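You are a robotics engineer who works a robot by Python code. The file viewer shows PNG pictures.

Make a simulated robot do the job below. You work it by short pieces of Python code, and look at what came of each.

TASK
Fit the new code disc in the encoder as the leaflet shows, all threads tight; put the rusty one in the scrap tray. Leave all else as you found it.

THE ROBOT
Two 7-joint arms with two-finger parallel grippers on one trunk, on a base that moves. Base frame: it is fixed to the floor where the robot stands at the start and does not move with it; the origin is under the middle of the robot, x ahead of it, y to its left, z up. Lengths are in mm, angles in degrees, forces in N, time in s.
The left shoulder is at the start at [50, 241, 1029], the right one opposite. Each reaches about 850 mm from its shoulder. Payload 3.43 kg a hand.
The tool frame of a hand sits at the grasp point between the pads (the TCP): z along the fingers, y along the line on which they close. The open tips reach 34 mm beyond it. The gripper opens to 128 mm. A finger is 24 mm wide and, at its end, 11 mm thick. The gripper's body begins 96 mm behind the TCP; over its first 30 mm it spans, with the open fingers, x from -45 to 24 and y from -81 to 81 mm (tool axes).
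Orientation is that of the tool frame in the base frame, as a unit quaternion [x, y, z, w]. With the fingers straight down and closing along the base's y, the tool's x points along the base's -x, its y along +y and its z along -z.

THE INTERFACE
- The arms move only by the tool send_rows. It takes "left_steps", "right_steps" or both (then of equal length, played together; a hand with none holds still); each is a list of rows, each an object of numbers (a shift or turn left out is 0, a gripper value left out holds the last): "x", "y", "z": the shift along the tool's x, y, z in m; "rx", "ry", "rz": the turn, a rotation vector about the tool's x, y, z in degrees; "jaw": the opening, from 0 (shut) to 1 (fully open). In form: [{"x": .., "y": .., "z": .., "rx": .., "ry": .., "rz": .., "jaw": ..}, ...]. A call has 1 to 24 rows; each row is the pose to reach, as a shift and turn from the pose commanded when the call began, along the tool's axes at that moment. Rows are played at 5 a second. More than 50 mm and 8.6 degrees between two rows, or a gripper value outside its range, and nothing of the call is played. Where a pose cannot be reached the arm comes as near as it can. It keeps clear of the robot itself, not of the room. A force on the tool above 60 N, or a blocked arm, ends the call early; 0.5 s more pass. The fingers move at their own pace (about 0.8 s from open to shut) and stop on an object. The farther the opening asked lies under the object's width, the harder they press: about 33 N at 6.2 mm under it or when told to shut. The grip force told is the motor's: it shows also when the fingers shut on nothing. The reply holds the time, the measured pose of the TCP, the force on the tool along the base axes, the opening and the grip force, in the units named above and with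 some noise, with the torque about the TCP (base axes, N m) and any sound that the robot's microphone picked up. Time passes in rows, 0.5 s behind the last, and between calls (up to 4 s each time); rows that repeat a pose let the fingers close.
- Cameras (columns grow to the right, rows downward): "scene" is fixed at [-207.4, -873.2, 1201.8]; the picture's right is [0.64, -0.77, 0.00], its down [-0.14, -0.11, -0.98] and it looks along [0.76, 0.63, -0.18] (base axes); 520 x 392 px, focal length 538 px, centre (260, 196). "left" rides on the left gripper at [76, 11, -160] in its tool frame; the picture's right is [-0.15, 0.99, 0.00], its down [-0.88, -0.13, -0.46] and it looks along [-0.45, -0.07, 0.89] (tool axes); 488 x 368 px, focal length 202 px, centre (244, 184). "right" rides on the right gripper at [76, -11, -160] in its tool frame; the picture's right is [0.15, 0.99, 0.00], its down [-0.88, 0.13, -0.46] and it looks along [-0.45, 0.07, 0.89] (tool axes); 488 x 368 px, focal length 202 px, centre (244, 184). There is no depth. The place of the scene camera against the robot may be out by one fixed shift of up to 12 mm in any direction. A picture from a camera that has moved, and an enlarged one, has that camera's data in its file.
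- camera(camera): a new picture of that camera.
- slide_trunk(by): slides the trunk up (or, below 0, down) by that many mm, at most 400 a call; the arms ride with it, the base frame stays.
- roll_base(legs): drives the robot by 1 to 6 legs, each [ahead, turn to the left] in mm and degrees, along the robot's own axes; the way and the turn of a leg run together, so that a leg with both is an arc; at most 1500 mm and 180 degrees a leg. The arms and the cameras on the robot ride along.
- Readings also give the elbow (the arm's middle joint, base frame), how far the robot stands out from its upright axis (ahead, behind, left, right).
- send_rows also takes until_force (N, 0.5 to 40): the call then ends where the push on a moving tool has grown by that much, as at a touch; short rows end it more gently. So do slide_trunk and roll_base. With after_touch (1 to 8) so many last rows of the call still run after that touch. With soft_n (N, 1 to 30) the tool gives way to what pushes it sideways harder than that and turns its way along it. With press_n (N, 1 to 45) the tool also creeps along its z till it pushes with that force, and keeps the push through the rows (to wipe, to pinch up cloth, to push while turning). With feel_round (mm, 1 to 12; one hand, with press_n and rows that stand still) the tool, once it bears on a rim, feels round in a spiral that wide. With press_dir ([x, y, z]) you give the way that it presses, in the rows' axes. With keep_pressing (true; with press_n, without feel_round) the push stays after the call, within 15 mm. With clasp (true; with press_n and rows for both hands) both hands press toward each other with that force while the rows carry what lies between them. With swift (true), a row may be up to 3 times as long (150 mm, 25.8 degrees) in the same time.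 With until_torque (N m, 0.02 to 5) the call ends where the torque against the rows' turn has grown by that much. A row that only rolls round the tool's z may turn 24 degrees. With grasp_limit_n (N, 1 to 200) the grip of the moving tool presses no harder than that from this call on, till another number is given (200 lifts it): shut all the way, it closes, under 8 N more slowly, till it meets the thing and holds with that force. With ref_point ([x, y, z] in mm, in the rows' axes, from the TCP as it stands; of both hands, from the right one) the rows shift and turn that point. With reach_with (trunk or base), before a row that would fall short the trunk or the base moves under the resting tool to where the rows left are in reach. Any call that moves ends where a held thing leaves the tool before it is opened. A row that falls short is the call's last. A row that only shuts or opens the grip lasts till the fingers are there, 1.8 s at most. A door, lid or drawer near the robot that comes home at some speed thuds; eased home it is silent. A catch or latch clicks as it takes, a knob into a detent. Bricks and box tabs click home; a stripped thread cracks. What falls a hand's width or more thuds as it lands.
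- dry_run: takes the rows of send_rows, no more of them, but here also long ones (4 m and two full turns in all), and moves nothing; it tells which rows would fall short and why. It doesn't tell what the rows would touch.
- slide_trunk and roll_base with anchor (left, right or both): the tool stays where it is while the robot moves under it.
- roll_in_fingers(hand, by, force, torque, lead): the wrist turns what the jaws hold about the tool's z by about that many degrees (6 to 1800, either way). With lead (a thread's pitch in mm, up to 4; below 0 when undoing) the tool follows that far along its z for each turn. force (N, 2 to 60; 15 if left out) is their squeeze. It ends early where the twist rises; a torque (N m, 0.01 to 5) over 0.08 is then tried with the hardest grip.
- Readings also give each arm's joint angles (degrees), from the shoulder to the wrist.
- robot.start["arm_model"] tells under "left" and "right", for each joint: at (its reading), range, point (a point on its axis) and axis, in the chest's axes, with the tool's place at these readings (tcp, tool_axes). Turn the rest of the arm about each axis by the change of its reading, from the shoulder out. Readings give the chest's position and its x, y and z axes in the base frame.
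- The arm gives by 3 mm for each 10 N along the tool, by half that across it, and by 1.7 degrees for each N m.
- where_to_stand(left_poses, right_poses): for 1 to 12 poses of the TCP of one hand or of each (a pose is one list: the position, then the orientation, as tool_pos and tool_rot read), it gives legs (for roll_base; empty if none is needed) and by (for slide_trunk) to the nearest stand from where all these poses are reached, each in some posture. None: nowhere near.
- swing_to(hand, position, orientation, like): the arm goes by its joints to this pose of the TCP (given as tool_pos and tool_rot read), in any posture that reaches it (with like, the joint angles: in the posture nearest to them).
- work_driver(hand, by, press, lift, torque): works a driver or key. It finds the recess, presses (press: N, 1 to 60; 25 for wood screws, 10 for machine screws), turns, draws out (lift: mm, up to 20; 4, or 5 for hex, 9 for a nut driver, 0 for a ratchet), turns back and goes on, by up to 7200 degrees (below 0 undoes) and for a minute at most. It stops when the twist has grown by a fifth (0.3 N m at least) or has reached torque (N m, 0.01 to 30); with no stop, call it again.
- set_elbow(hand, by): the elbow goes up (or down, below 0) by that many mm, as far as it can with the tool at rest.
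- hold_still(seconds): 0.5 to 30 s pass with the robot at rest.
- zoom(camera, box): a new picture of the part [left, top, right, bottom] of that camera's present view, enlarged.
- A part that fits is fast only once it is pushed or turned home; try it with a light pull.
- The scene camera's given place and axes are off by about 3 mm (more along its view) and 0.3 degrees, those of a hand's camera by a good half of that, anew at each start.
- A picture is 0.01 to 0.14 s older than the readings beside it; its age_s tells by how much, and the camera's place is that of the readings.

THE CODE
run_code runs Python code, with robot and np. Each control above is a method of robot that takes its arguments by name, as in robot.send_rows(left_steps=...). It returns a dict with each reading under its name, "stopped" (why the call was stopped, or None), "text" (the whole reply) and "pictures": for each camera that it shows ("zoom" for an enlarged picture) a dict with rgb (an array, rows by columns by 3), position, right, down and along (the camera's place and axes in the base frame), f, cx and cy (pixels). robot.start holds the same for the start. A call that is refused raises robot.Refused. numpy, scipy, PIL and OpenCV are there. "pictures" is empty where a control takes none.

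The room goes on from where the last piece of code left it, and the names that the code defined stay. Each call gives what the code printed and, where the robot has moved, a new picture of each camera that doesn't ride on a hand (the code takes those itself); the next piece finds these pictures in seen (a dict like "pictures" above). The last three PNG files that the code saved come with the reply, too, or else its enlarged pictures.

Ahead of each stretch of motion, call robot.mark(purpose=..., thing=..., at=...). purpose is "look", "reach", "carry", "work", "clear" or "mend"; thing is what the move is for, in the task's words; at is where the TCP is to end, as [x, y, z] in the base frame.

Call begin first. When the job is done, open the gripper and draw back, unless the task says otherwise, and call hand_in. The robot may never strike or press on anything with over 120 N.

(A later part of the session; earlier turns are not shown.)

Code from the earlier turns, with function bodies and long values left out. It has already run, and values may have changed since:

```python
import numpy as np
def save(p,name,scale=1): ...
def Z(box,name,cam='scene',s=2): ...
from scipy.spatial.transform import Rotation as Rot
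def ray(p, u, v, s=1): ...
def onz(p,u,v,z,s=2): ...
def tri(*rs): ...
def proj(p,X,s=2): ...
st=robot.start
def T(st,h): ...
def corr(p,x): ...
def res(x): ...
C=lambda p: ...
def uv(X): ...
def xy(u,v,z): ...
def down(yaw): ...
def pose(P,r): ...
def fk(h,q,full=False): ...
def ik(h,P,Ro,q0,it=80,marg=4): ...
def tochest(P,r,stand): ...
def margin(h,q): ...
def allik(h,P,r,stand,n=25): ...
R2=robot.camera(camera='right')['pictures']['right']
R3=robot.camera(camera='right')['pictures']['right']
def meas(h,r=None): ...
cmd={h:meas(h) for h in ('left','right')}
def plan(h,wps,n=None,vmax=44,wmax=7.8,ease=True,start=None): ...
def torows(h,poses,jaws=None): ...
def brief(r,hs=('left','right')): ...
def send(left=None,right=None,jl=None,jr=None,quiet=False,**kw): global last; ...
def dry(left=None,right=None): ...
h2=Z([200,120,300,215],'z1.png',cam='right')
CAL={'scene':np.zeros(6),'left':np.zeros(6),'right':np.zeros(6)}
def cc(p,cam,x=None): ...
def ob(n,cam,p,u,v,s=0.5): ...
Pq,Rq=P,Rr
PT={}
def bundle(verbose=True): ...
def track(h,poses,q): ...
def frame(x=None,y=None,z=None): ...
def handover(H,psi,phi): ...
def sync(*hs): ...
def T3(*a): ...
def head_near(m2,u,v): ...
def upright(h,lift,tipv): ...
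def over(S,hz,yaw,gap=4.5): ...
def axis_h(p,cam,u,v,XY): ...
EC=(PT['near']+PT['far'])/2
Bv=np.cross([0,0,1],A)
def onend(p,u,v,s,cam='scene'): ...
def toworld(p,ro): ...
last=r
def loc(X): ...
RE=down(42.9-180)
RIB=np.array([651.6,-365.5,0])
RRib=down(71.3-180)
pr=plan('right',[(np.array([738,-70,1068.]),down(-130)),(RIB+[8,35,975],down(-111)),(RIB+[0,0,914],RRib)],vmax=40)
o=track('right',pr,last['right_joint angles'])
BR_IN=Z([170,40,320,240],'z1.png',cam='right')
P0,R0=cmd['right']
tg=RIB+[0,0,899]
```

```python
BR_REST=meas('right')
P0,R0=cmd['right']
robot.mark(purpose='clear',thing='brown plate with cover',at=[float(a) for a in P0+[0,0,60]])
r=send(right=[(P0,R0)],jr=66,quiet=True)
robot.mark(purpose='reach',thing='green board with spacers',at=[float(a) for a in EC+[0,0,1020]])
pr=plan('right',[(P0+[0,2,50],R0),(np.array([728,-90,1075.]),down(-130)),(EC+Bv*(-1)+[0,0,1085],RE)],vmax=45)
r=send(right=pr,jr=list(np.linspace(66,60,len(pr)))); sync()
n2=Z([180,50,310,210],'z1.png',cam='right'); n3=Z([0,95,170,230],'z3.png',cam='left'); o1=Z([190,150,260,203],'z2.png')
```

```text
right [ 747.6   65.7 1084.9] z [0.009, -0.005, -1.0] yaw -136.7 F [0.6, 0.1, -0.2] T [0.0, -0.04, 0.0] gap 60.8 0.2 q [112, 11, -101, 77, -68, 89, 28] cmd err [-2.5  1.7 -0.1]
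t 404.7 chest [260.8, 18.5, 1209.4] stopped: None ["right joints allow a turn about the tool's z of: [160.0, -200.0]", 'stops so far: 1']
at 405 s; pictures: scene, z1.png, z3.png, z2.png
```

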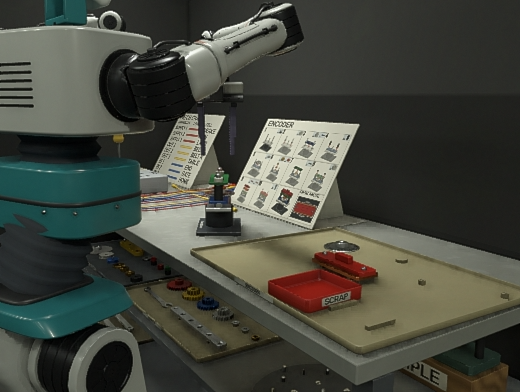

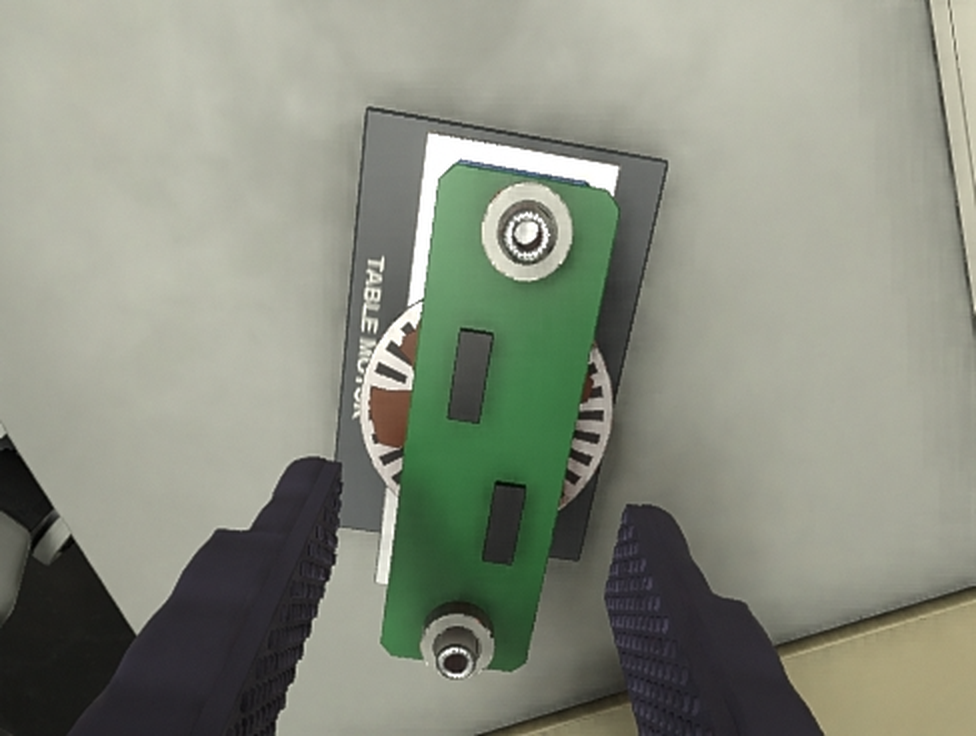

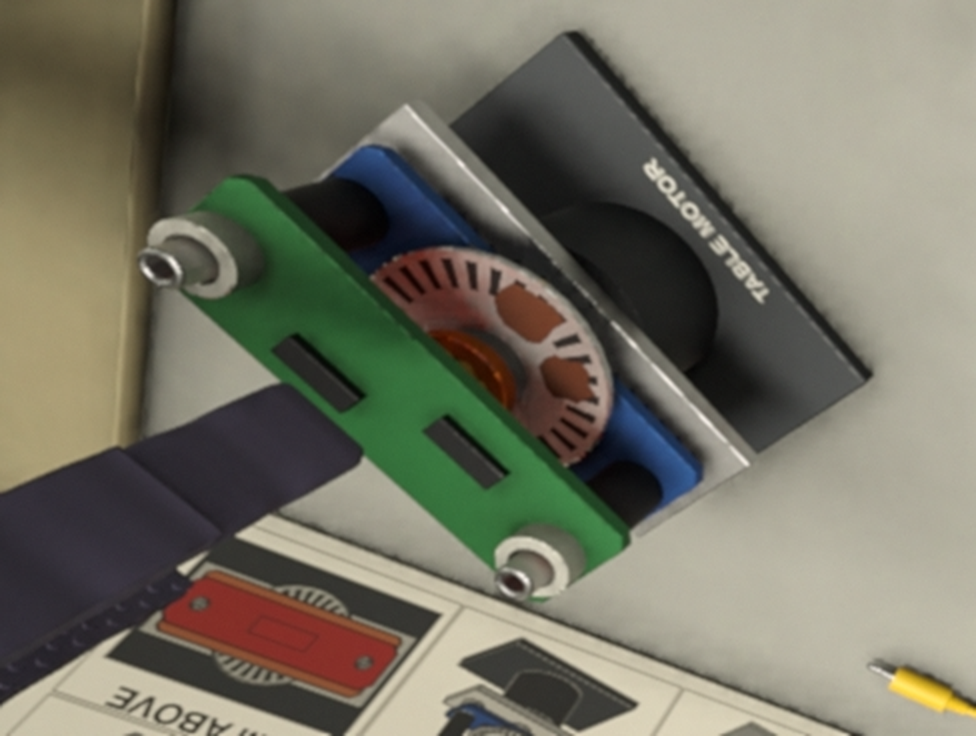

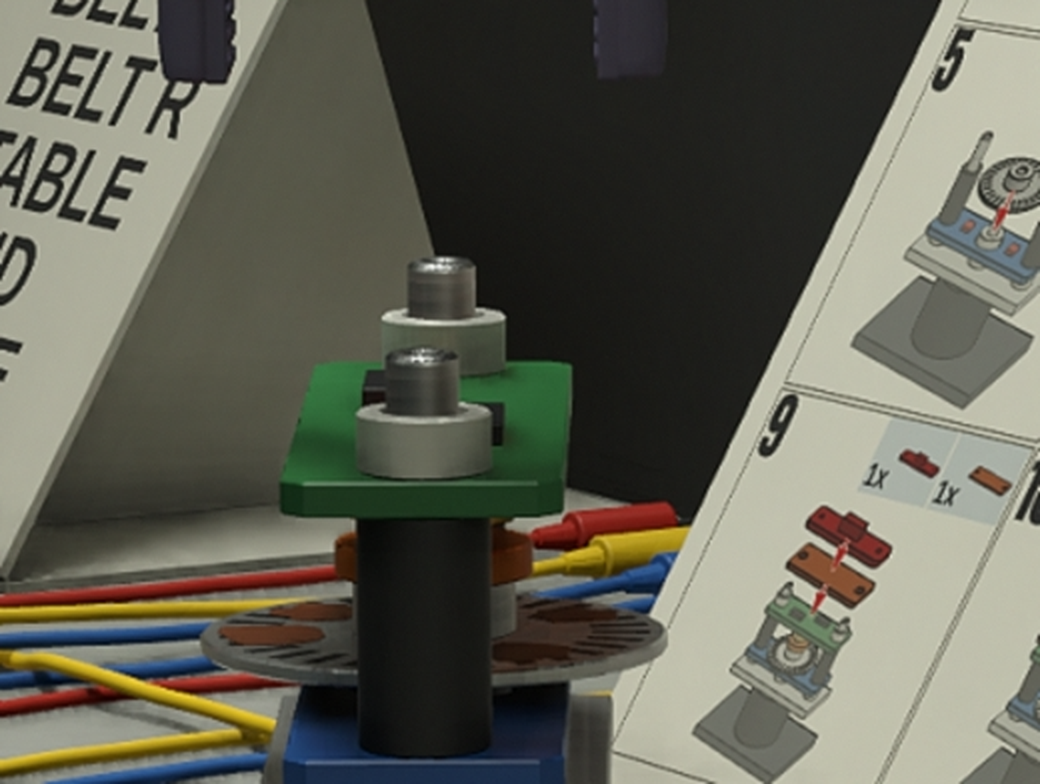

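```python
def camM(p):
    B=np.array([p['right'],p['down'],p['along']],float).T; u_,s_,vt=np.linalg.svd(B); return np.array(p['position'],float),u_@vt
def mount(p,P,Rm):
    c,B=camM(p); return Rm.T@(c-P),Rm.T@B
for h in ('right','left'):
    p=robot.start['pictures'][h]; print(h,mount(p,*T(st,h))[0],np.round(mount(p,*T(st,h))[1],4).tolist())
print(mount(n2,meas('right')[0],meas('right')[1].as_matrix())[0])
print(mount(BR_IN,np.array([750.7,64.2,1063.3]),RE.as_matrix())[0])
print(mount(h2,Pq,Rq.as_matrix())[0])
x=robot.camera(camera='right')['pictures']['right']; print(x['position'],n2['position'])
```

```text
right [  76.3  -11.2 -159. ] [[0.1497, -0.8797, -0.4513], [0.9887, 0.1337, 0.0672], [0.0012, -0.4563, 0.8898]]
left [  75.1   10.4 -158.2] [[-0.146, -0.8812, -0.4496], [0.9893, -0.1304, -0.0657], [-0.0007, -0.4543, 0.8908]]
[  77.1  -12.9 -159.5]
[  75.   -12.3 -159.8]
[  75.8  -12.4 -160.7]
[ 793.5  128.8 1244.5] [ 793.5  128.8 1244.5]
at 405 s; pictures: none, as the robot has not moved
```

```python
def nomM(h):
    s=1 if h=='right' else -1
    c=np.array([76,-11*s,-160.]); 
    al=np.array([-0.4505,0.0665*s,0.8903]); al/=np.linalg.norm(al); rt=np.array([0.1476*s,0.989,0]); rt-=al*(rt@al); rt/=np.linalg.norm(rt)
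    return c,np.array([rt,np.cross(al,rt),al]).T
def toolfrom(p,h='right'):
    c,B=camM(p); c0,M=nomM(h); Rm=B@M.T; return c-Rm@c0,Rot.from_matrix(Rm)
def show(PR):
    P,Rr=PR; xx=Rr.apply([-1,0,0]); return (np.round(P,1).tolist(),np.round(Rr.apply([0,0,1]),4).tolist(),round(np.degrees(np.arctan2(xx[1],xx[0])),2))
for p in (n2,BR_IN,h2,robot.start['pictures']['right'],R2,R3): print(show(toolfrom(p)))
ob('postN','right',n2,455,662,0.4); ob('postN','left',n3,157,267,0.4); ob('postN','scene',o1,422,353,0.4)
ob('postF','right',n2,526,233,0.4); ob('postF','left',n3,511,582,0.4); ob('postF','scene',o1,441,261,0.4)
ob('b3','right',n2,368,108,0.5); ob('b2','right',n2,579,560,0.5); ob('p3','right',n2,428,133,0.5); ob('p1','right',n2,376,583,0.5)
bundle(False); print(CAL); print(PT['postN'],PT['postF'],loc(PT['postN']),loc(PT['postF']))
q=cc(n2,'right')
for n,uv_,z in (('L far',(439,178),991.5),('L near',(382,645),991.5),('R far',(620,204),991.5),('R near',(526,663),991.5),('postN',(455,662),1010.3),('postF',(526,233),1010.3),('spF',(527,232),1001.8),('spN',(457,643),1001.8)): print(n,loc(onz(q,*uv_,z)))
```

```text
([746.7, 67.7, 1084.6], [0.007, -0.0065, -1.0], np.float64(-136.82))
([749.5, 64.9, 1062.9], [0.0025, 0.0022, -1.0], np.float64(-137.12))
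([635.8, -524.0, 974.9], [0.0023, -0.0031, -1.0], np.float64(-110.54))
([366.2, -352.5, 1029.2], [0.0011, -0.0004, -1.0], np.float64(-0.09))
([366.3, -353.4, 1213.7], [-0.0007, 0.001, -1.0], np.float64(-0.2))
([671.7, -276.5, 1214.0], [0.0016, -0.0002, -1.0], np.float64(8.23))
{'scene': array([ 2.9,  7.7, -5.6, -0.2, -0.3, -0.3]), 'left': array([-0.5,  1.1,  1.2, -0. ,  0.2, -0.1]), 'right': array([ 3. , -1.4,  1.2, -0.1, -0.2, -0.3])}
[ 707.5   25.6 1010.5] [ 792.7  104.4 1010.3] [ -57.4    0.  1010.5] [  58.6   -0.6 1010.3]
L far [ 67.3  22.3 991.5]
L near [-65.   22.6 991.5]
R far [ 68.4 -22.8 991.5]
R near [-64.6 -22.5 991.5]
postN [ -56.8    0.5 1010.3]
postF [  59.6    0.2 1010.3]
spF [  59.3   -0.5 1001.8]
spN [ -55.2    0.4 1001.8]
at 405 s; pictures: none, as the robot has not moved
```

```python
cmd['right']=(EC+Bv*(-1)+[0,0,1085],RE)
EC=(PT['postN']+PT['postF'])/2; EC[2]=0; print(EC)
GG=EC+[0,0,1020.0]
pr=plan('right',[(GG,RE)],vmax=22)
r=send(right=pr,jr=58)
o1=Z([190,150,260,203],'z2.png'); print(show(toolfrom(robot.camera(camera='right')['pictures']['right'])))
```

```text
[750.1  65.    0. ]
right [ 748.2   65.9 1019.3] z [0.007, -0.006, -1.0] yaw -137.1 F [-0.3, 0.1, -0.5] T [-0.05, -0.06, 0.02] gap 57.6 0.0 q [107, 12, -106, 80, -72, 81, 31] cmd err [-1.9  0.9 -0.7]
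t 406.0 chest [260.8, 18.5, 1209.6] stopped: None ["right joints allow a turn about the tool's z of: [160.0, -200.0]", 'stops so far: 1']
([748.3, 67.2, 1019.2], [0.0101, -0.006, -0.9999], np.float64(-137.32))
at 406 s; pictures: scene, z2.png
```

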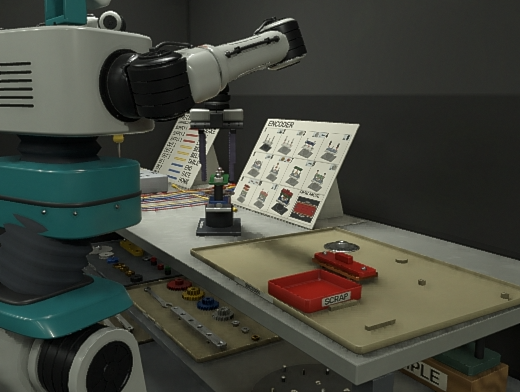

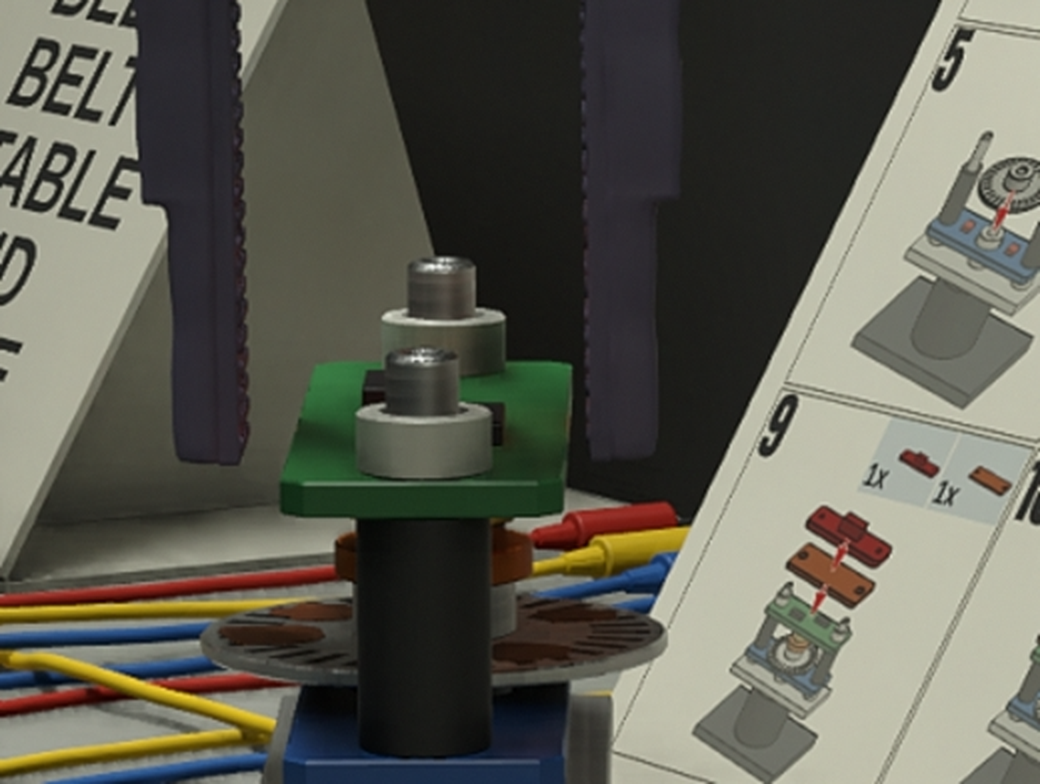

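```python
def avgpose(h='right',n=1):
    P,Rr=meas(h); P2,R2_=toolfrom(robot.camera(camera=h)['pictures'][h],h)
    return (P*0.6+P2*0.4), Rot.concatenate([Rr,R2_]).mean()
def sync2(h='right'): cmd[h]=avgpose(h)
sync2(); GG=EC+[0,0,1019.8]
r=send(right=[(GG,RE),(GG,RE)],jr=[54,0],grasp_limit_n=20); GR_HOME=avgpose(); print(show(GR_HOME))
o1=Z([190,150,260,203],'z1.png')
robot.mark(purpose='carry',thing='green board with spacers',at=[655,-150,898])
P0,R0=cmd['right']
r=send(right=[(P0+[0,0,z],R0) for z in (2,5,9,14,19,23,27,31,35,38)],until_force=8); 
o1=Z([190,140,260,193],'z2.png'); GR_IN=Z([180,50,310,230],'z3.png',cam='right')
```

```text
right [ 751.4   64.8 1021.1] z [-0.009, 0.001, -1.0] yaw -137.2 F [0.9, -1.5, 1.9] T [0.04, -0.12, 0.02] gap 45.6 19.4 q [107, 12, -105, 79, -71, 82, 29] cmd err [ 1.3 -0.2  1.3]
t 407.1 chest [260.7, 18.5, 1209.6] stopped: None ["right joints allow a turn about the tool's z of: [160.0, -200.0]", 'stops so far: 1']
([750.9, 65.2, 1020.5], [-0.008, 0.002, -1.0], np.float64(-137.16))
right [ 751.2   65.3 1059.7] z [-0.009, 0.001, -1.0] yaw -137.2 F [0.0, 0.5, -0.5] T [-0.01, 0.01, -0.04] gap 45.5 19.1 q [110, 12, -103, 78, -69, 86, 28] cmd err [1.1 0.3 1.9]
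t 409.5 chest [260.8, 18.5, 1209.6] stopped: None ["right joints allow a turn about the tool's z of: [160.0, -200.0]", 'stops so far: 1']
at 410 s; pictures: scene, z1.png, z2.png, z3.png
```

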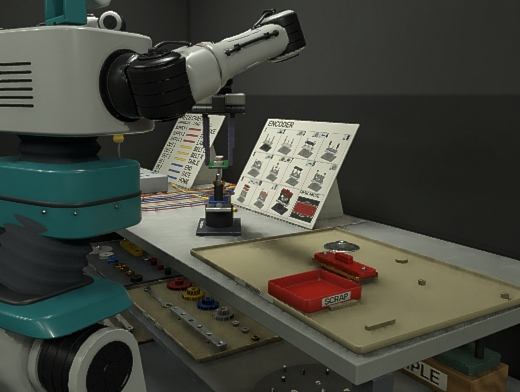

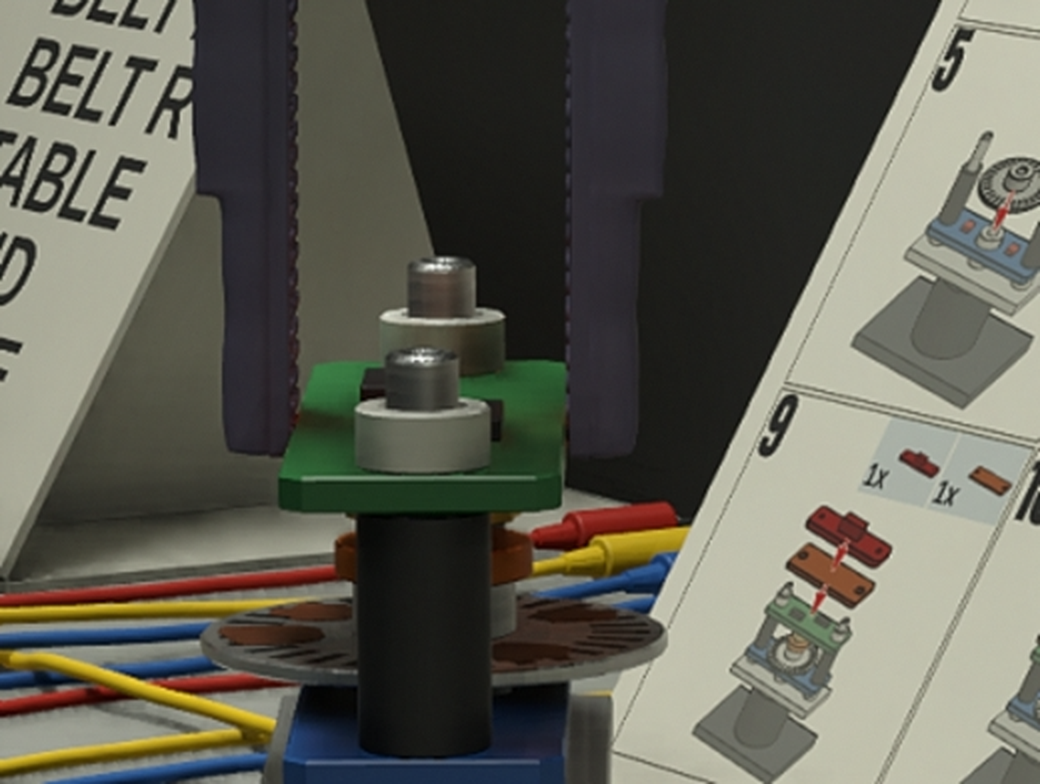

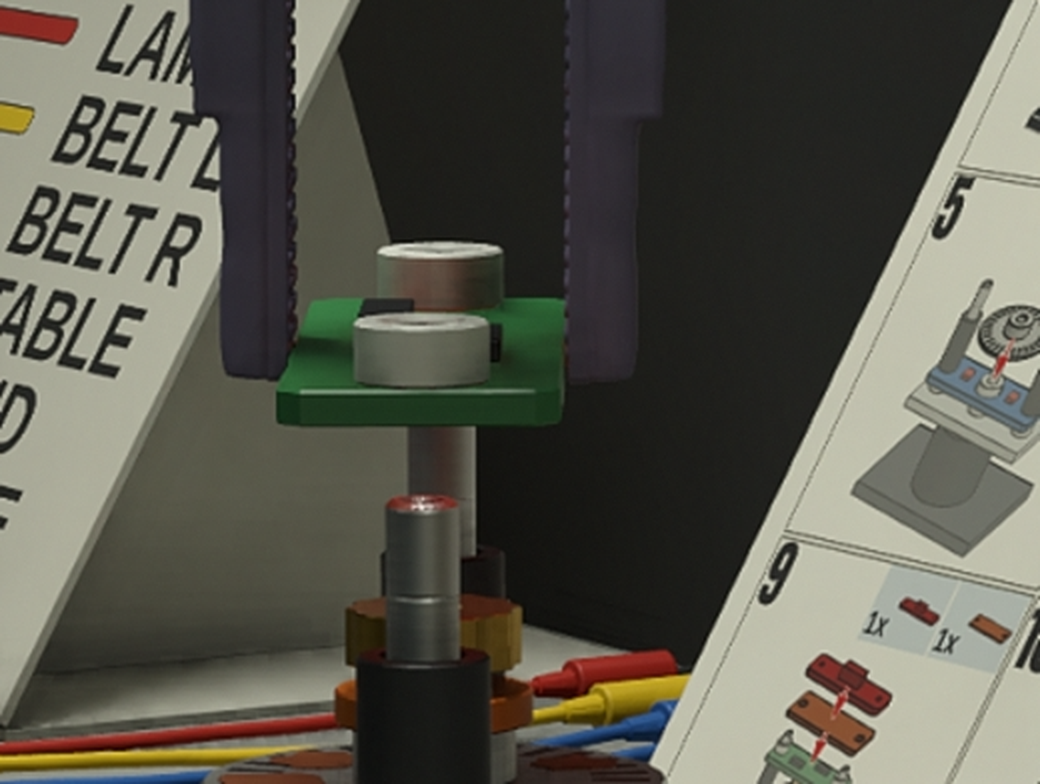

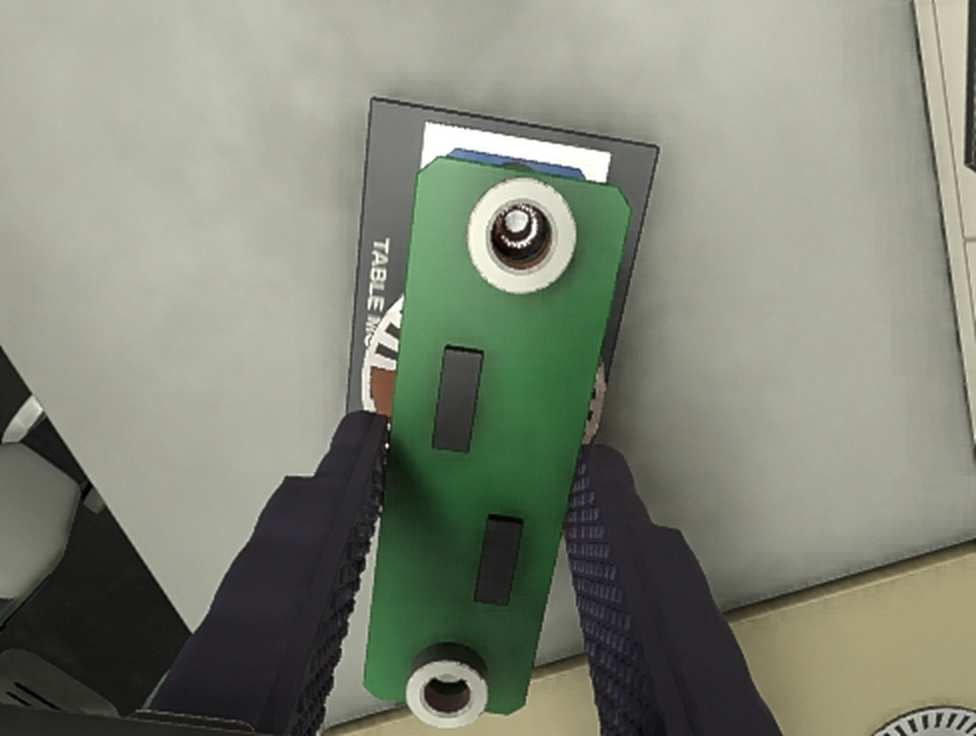

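```python
GP=xy(635,0,0); print(GP)
P0,R0=cmd['right']
robot.mark(purpose='carry',thing='green board with spacers',at=[float(a) for a in GP+[0,0,898]])
pr=plan('right',[(np.array([715,-30,1060.]),R0),(GP+[10,18,965],R0),(GP+[0,0,910],R0)],vmax=32)
print(len(pr)); dry(right=pr)
r=send(right=pr)
P0,R0=cmd['right']; tg=GP+[0,0,893]
r=send(right=[(P0+(tg-P0)*t,R0) for t in (0.2,0.38,0.5,0.6,0.7,0.8,0.9,1.0)],until_force=2.5)
o2=Z([215,215,315,290],'z2.png'); x=Z([180,50,310,230],'z3.png',cam='right')
```

```text
[ 602.5 -200.4    0. ]
14
every row is in reach
right [ 603.9 -200.8  909.9] z [-0.009, 0.001, -1.0] yaw -137.2 F [-0.6, 0.3, -1.0] T [-0.02, -0.01, 0.01] gap 45.5 19.0 q [104, 69, -121, 135, -99, 74, 32] cmd err [ 1.4 -0.4 -0.1]
t 412.8 chest [260.4, 19.3, 1210.3] stopped: None ["right joints allow a turn about the tool's z of: [140.0, -200.0]", 'stops so far: 1']
right [ 604.6 -199.8  898.7] z [-0.008, 0.003, -1.0] yaw -137.2 F [-0.2, -0.5, 0.8] T [0.04, -0.07, 0.02] gap 45.5 19.3 q [102, 68, -122, 135, -101, 72, 32] cmd err [0. 0. 0.]
t 414.7 chest [260.3, 19.3, 1210.3] stopped: stopped in row 7 (right hand): the force on the tool changed by as much as was asked; the commanded pose now lies on the row's line, as far along as the tool got ["right joints allow a turn about the tool's z of: [140.0, -200.0]", 'stops so far: 1', "stopped in row 7 (right hand): the force on the tool changed by as much as was asked; the commanded pose now lies on the row's line, as far along as the tool got"]
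at 415 s; pictures: scene, z2.png, z3.png
```

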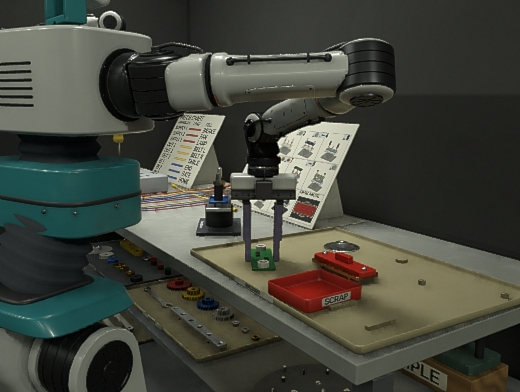

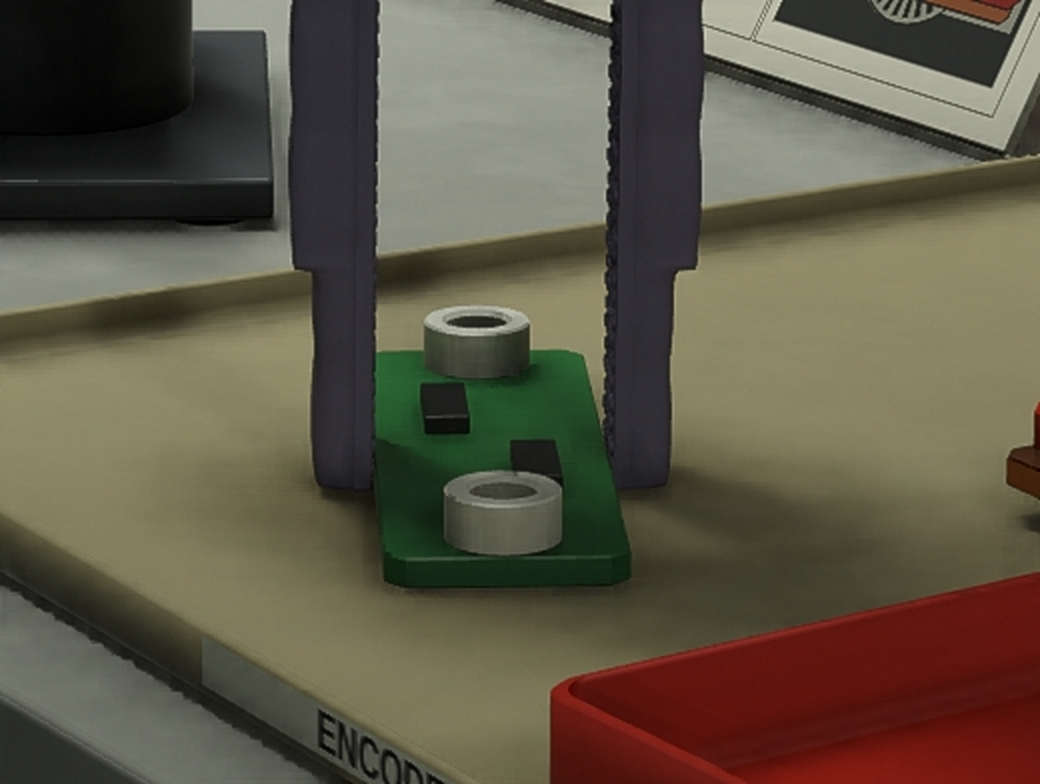

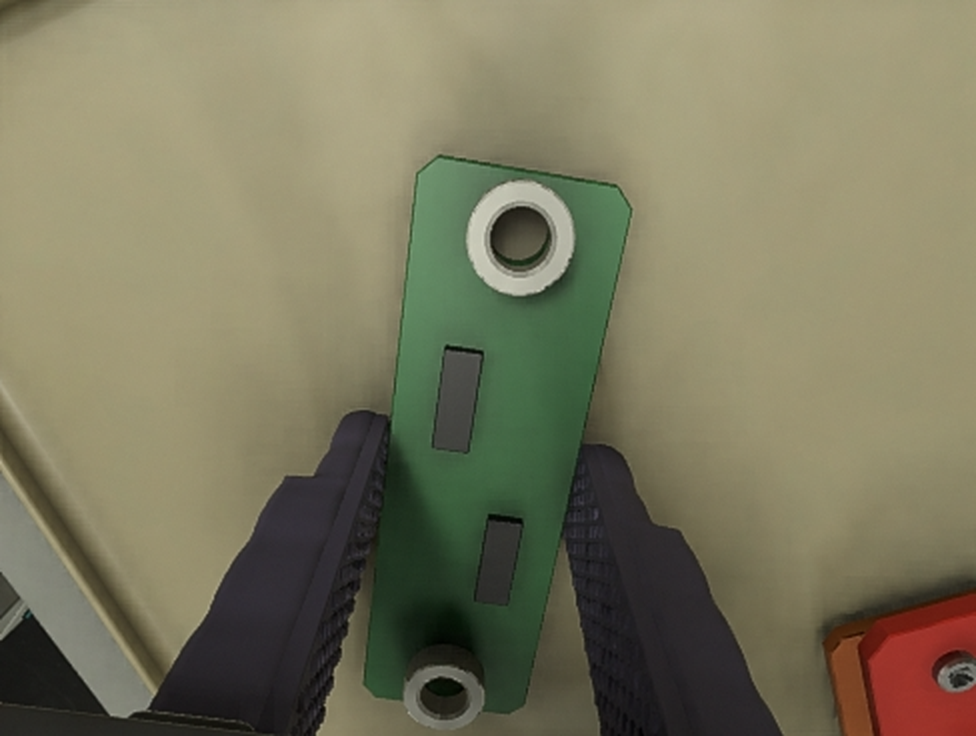

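```python
GR_REST=avgpose(); print(show(GR_REST))
P0,R0=cmd['right']
robot.mark(purpose='clear',thing='green board with spacers',at=[float(a) for a in P0+[0,0,60]])
r=send(right=[(P0+[0,0,0.3],R0)],jr=58,quiet=True)
robot.mark(purpose='reach',thing='thumb nut',at=[float(a) for a in EC+[0,0,1005]])
pr=plan('right',[(P0+[2,3,45],R0),(np.array([700,-40,1058.]),RE),(EC+[0,0,1062],RE)],vmax=45)
r=send(right=pr,jr=list(np.linspace(58,46,len(pr))))
n2=Z([205,90,295,170],'z1.png',cam='right'); n3=Z([20,105,140,215],'z3.png',cam='left'); o1=Z([190,160,250,205],'z2.png')
```

```text
([603.8, -199.7, 898.5], [-0.0072, 0.0039, -1.0], np.float64(-137.16))
right [ 747.5   63.5 1062.4] z [0.008, 0.001, -1.0] yaw -136.8 F [-0.2, 0.0, -0.7] T [0.0, 0.01, -0.01] gap 45.5 0.0 q [110, 12, -102, 79, -70, 86, 29] cmd err [-2.6 -1.5  0.4]
t 418.7 chest [260.0, 19.0, 1208.3] stopped: None ["right joints allow a turn about the tool's z of: [160.0, -200.0]", 'stops so far: 1']
at 419 s; pictures: scene, z1.png, z3.png, z2.png
```

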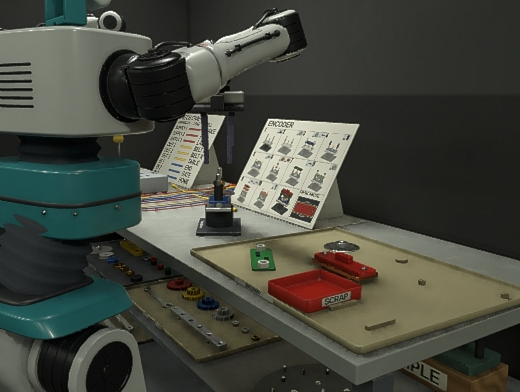

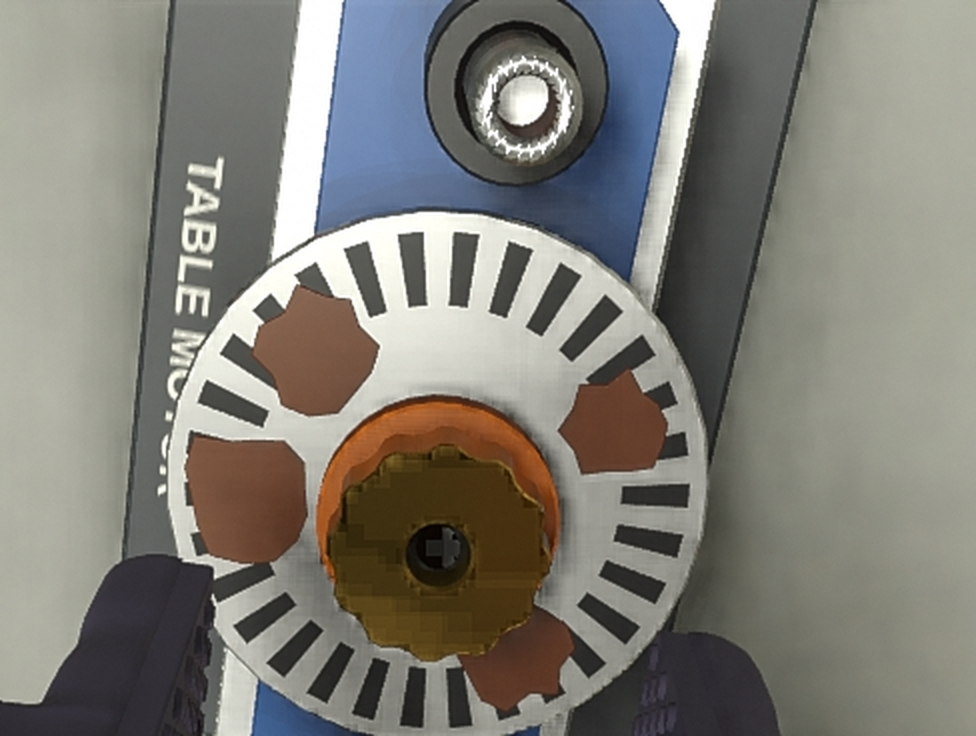

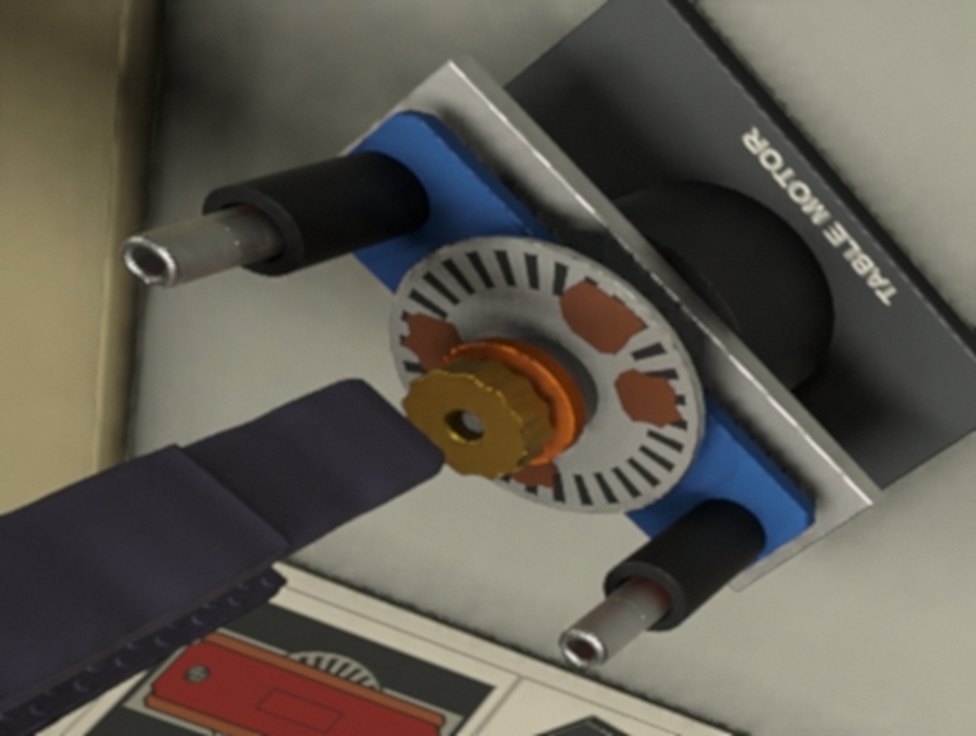

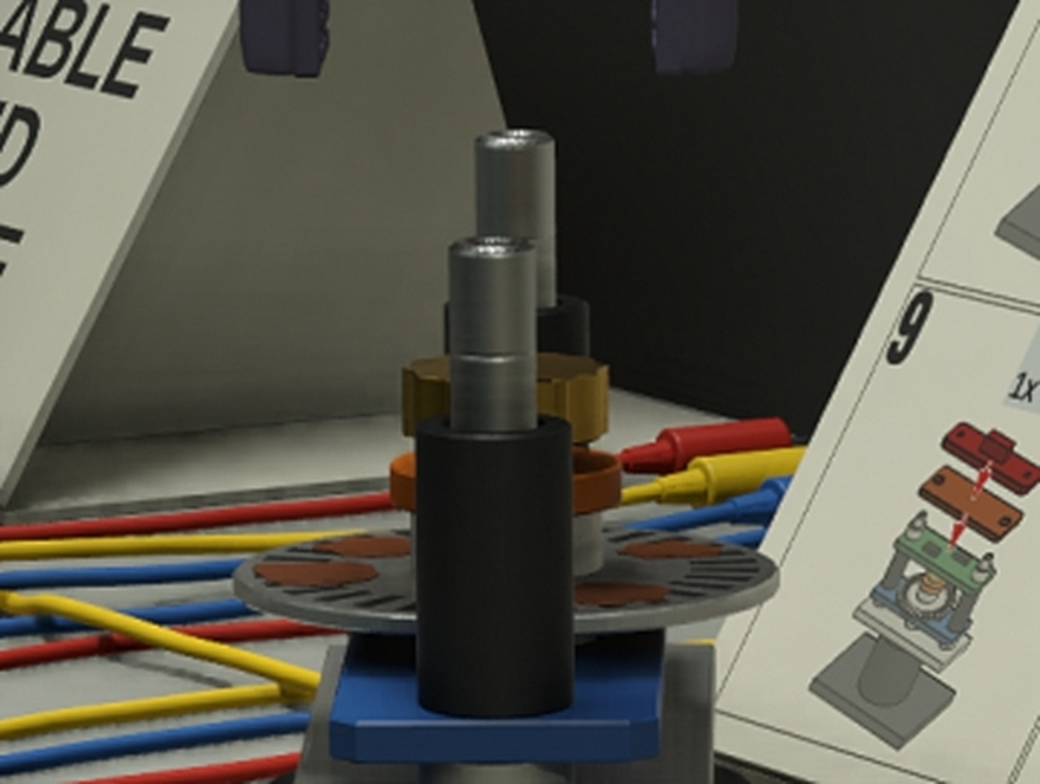

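```python
for n,uv_ in dict(nutTL=(403,368),nutTR=(609,368),nutBL=(403,432),wTL=(390,465),wTR=(621,465),wBL=(390,500),hubL=(411,563),hubR=(603,563),dT=(233,577),dR=(780,575),dB=(233,592)).items(): print(n,onend(o1,*uv_,0))
ob('nut','right',n2,438,555,0.4); ob('nut','left',n3,463,425,0.4); ob('nut','scene',o1,506,368,0.5)
ob('postF','right',n2,526,109,0.4); ob('postN','left',n3,149,262,0.6); ob('postF','left',n3,581,649,0.6)
bundle(False); print(PT['nut'],loc(PT['nut']),loc(PT['postN']),loc(PT['postF']), loc(onz(cc(n2,'right'),438,555,PT['nut'][2])),loc(onz(cc(n2,'right'),526,109,1010.3)))
print(show(avgpose()),show(cmd['right']))
```

```text
nutTL [ 14.7 983.7]
nutTR [-15.2 983.6]
nutBL [ 14.8 974.3]
wTL [ 16.8 969.4]
wTR [-16.9 969.3]
wBL [ 16.8 964.3]
hubL [ 13.9 954.9]
hubR [-14.1 954.8]
dT [ 39.8 953. ]
dR [-40.  952.9]
dB [ 39.8 950.7]
[750.6  64.3 983.4] [ -0.1  -0.9 983.4] [ -58.     0.2 1010.4] [  57.8   -0.8 1010.1] [  0.2  -1.2 983.4] [  57.8   -1.4 1010.3]
([747.2, 63.8, 1062.2], [0.0084, 0.0014, -1.0], np.float64(-136.75)) ([750.1, 65.0, 1062.0], [0.0, 0.0, -1.0], np.float64(-137.1))
at 419 s; pictures: none, as the robot has not moved
```

```python
SH=np.array([750.3,64.6,0])
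def blend(h='right',g=0.5):
    P,Rr=avgpose(h); P0,R0=cmd[h]
    cmd[h]=(P0+(P-P0)*g, R0*Rot.from_rotvec((R0.inv()*Rr).as_rotvec()*g))
blend('right',0.65)
pr=plan('right',[(SH+[0,0,1007],RE)],vmax=20)
r=send(right=pr,jr=44); print(show(avgpose()))
o1=Z([190,160,250,205],'z2.png'); n2=Z([205,110,295,200],'z1.png',cam='right'); n3=Z([20,105,140,215],'z3.png',cam='left')
```

```text
right [ 749.2   64.5 1006. ] z [0.002, 0.001, -1.0] yaw -137.2 F [0.3, -0.3, 1.8] T [0.01, 0.02, -0.01] gap 43.5 0.0 q [105, 12, -106, 80, -73, 81, 31] cmd err [-1.1 -0.1 -1. ]
t 420.1 chest [259.6, 19.1, 1211.8] stopped: None ["right joints allow a turn about the tool's z of: [160.0, -200.0]", 'stops so far: 1']
([748.5, 64.6, 1006.1], [0.0027, -0.0003, -1.0], np.float64(-137.2))
at 420 s; pictures: scene, z2.png, z1.png, z3.png
```

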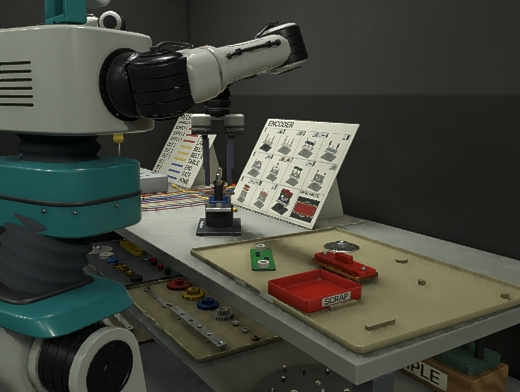

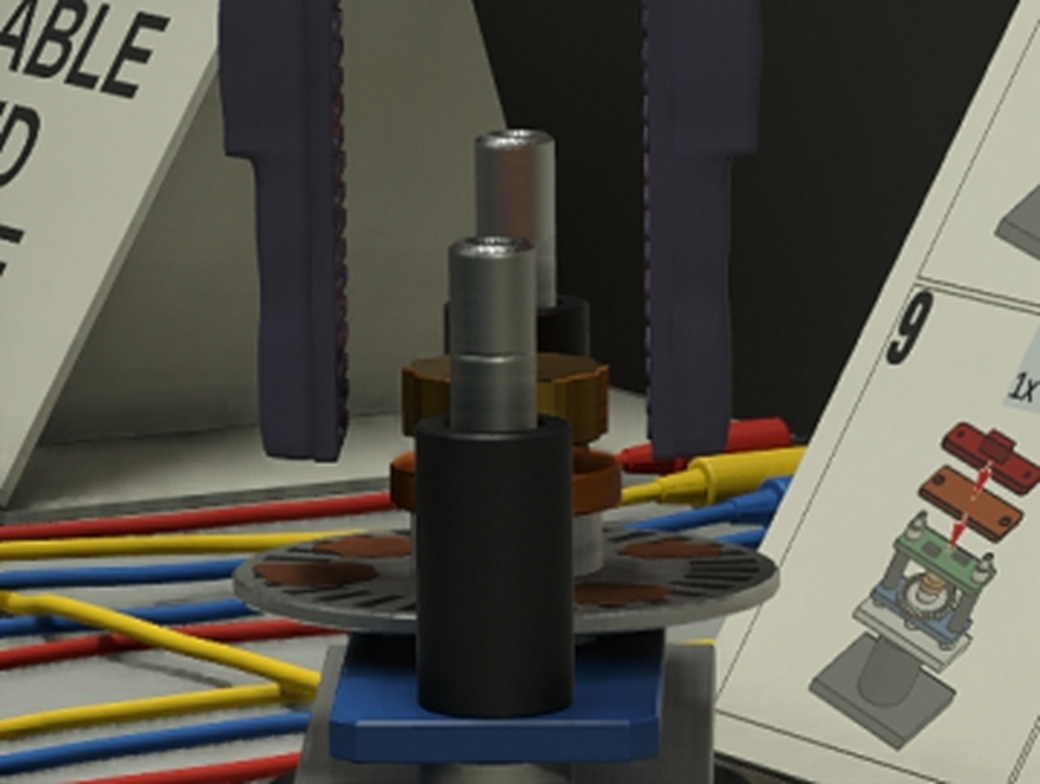

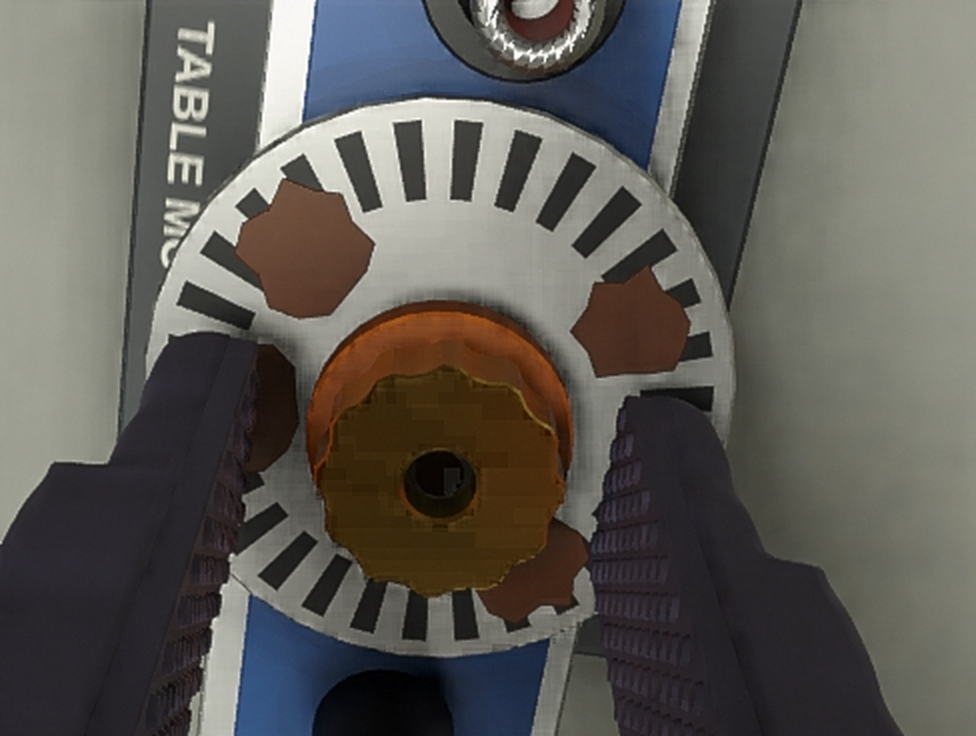

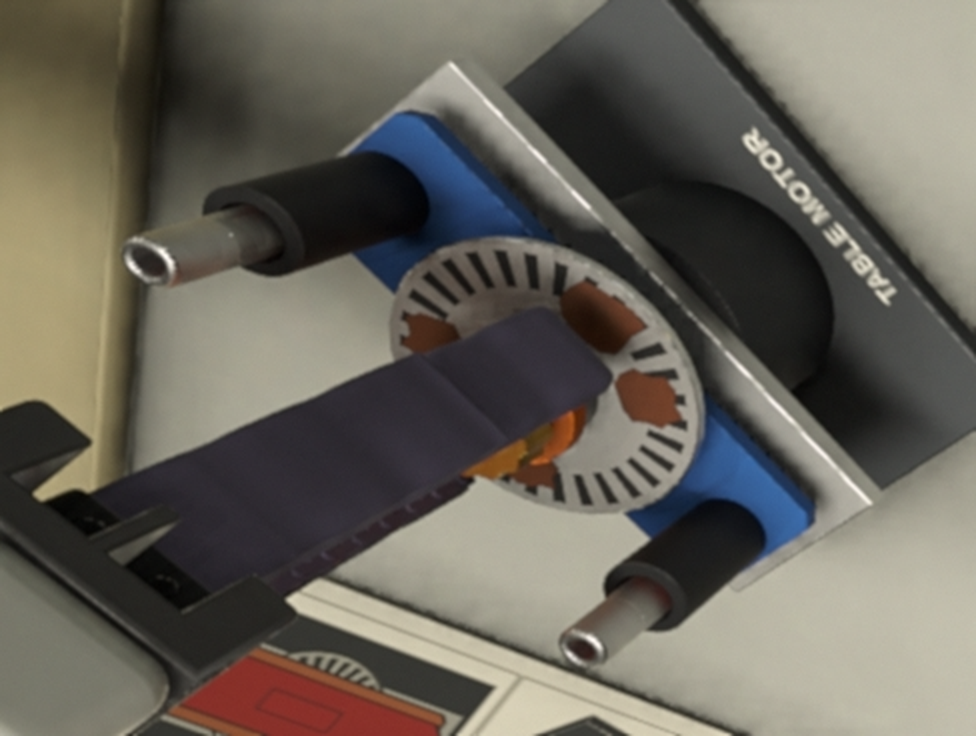

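```python
P,Rr=toolfrom(n2); X=onz(cc(n2,'right'),439,484,983.4); print(X, 'rel',loc(X)-loc(P))
robot.mark(purpose='work',thing='thumb nut',at=[float(a) for a in SH+[0,0,1007]])
tg=cmd['right'][0]+np.array([0.9,-0.7,0.5])
r=send(right=[(tg,RE)],jr=38)
r=robot.roll_in_fingers(hand='right',by=-1800,force=25,torque=1.0,lead=-1.25); last=r; brief(r,['right'])
o1=Z([190,160,250,205],'z2.png'); n3=Z([20,105,140,215],'z3.png',cam='left')
```

```text
[750.   63.8 983.4] rel [  1.2  -2.4 -22.8]
right [ 750.8   64.6 1008.1] z [0.001, 0.003, -1.0] yaw -137.2 F [-0.5, -0.3, -0.3] T [-0.02, 0.02, 0.02] gap 37.9 0.0 q [105, 12, -105, 80, -73, 81, 30] cmd err [-0.4  0.7  0.6]
t 420.5 chest [259.7, 19.0, 1211.8] stopped: None ["right joints allow a turn about the tool's z of: [160.0, -200.0]", 'stops so far: 1']
right [ 752.    66.2 1011.2] z [0.003, -0.007, -1.0] yaw 42.5 F [-0.3, -0.9, 0.5] T [-0.04, 0.0, 0.02] gap 45.0 0.2 q [92, 13, -86, 79, -89, 95, -148] cmd err [0.8 2.3 3.7]
t 481.5 chest [259.7, 19.0, 1211.8] stopped: None ['stops so far: 1', 'fingers rolled: -900.0', 'strokes: 6']
at 482 s; pictures: scene, z2.png, z3.png
```

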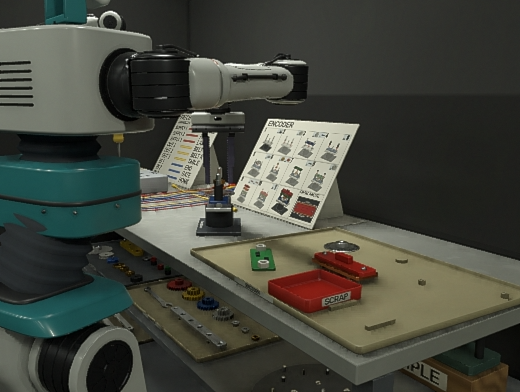

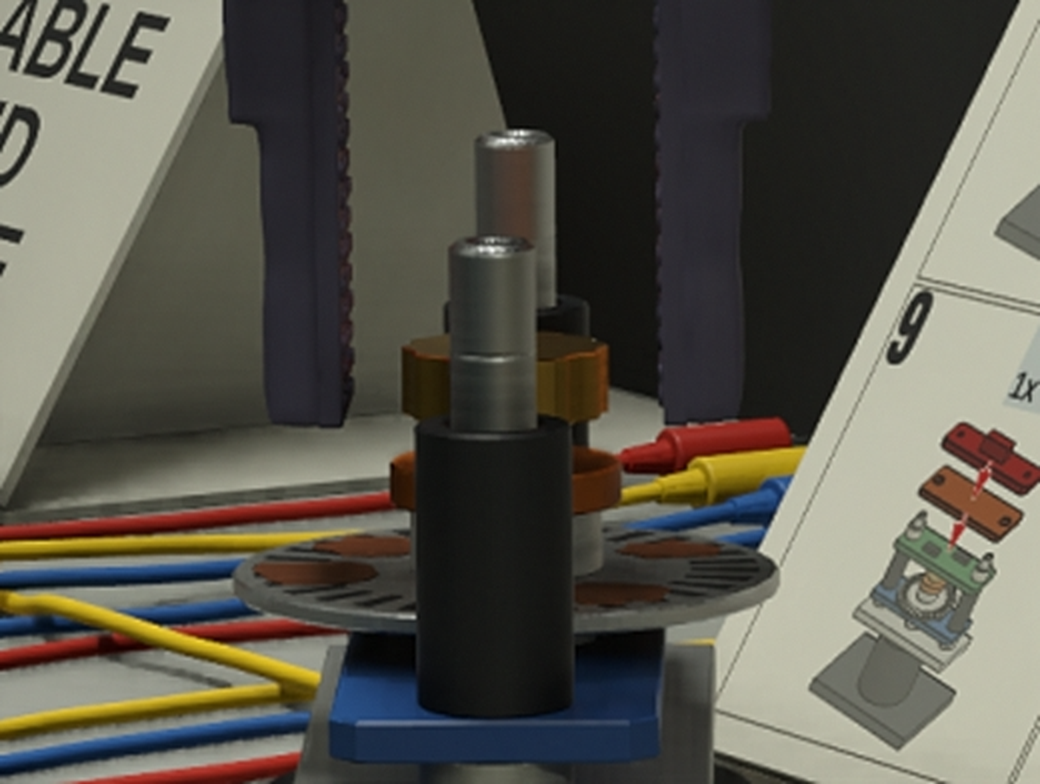

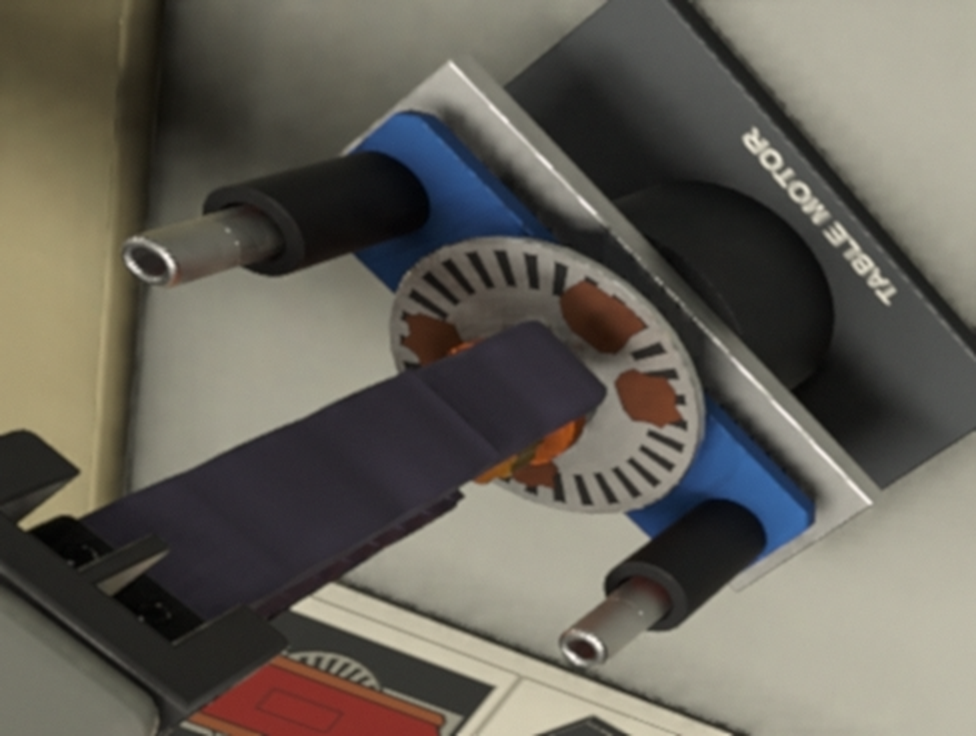

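```python
r=robot.roll_in_fingers(hand='right',by=-1800,force=25,torque=1.0,lead=-1.25); last=r; brief(r,['right'])
o1=Z([190,160,250,205],'z2.png'); n3=Z([20,105,140,215],'z3.png',cam='left')
```

```text
right [ 751.8   64.4 1019.4] z [-0.002, 0.006, -1.0] yaw 42.9 F [0.3, 0.3, -0.4] T [-0.02, -0.03, 0.0] gap 28.9 22.4 q [92, 13, -84, 80, -89, 96, -148] cmd err [ 0.6  0.5 11.9]
t 536.3 chest [259.7, 19.0, 1211.8] stopped: it has come off its thread and is still held ['stops so far: 1', 'fingers rolled: -720.0', 'strokes: 5', 'stopped: it has come off its thread and is still held']
at 536 s; pictures: scene, z2.png, z3.png
```

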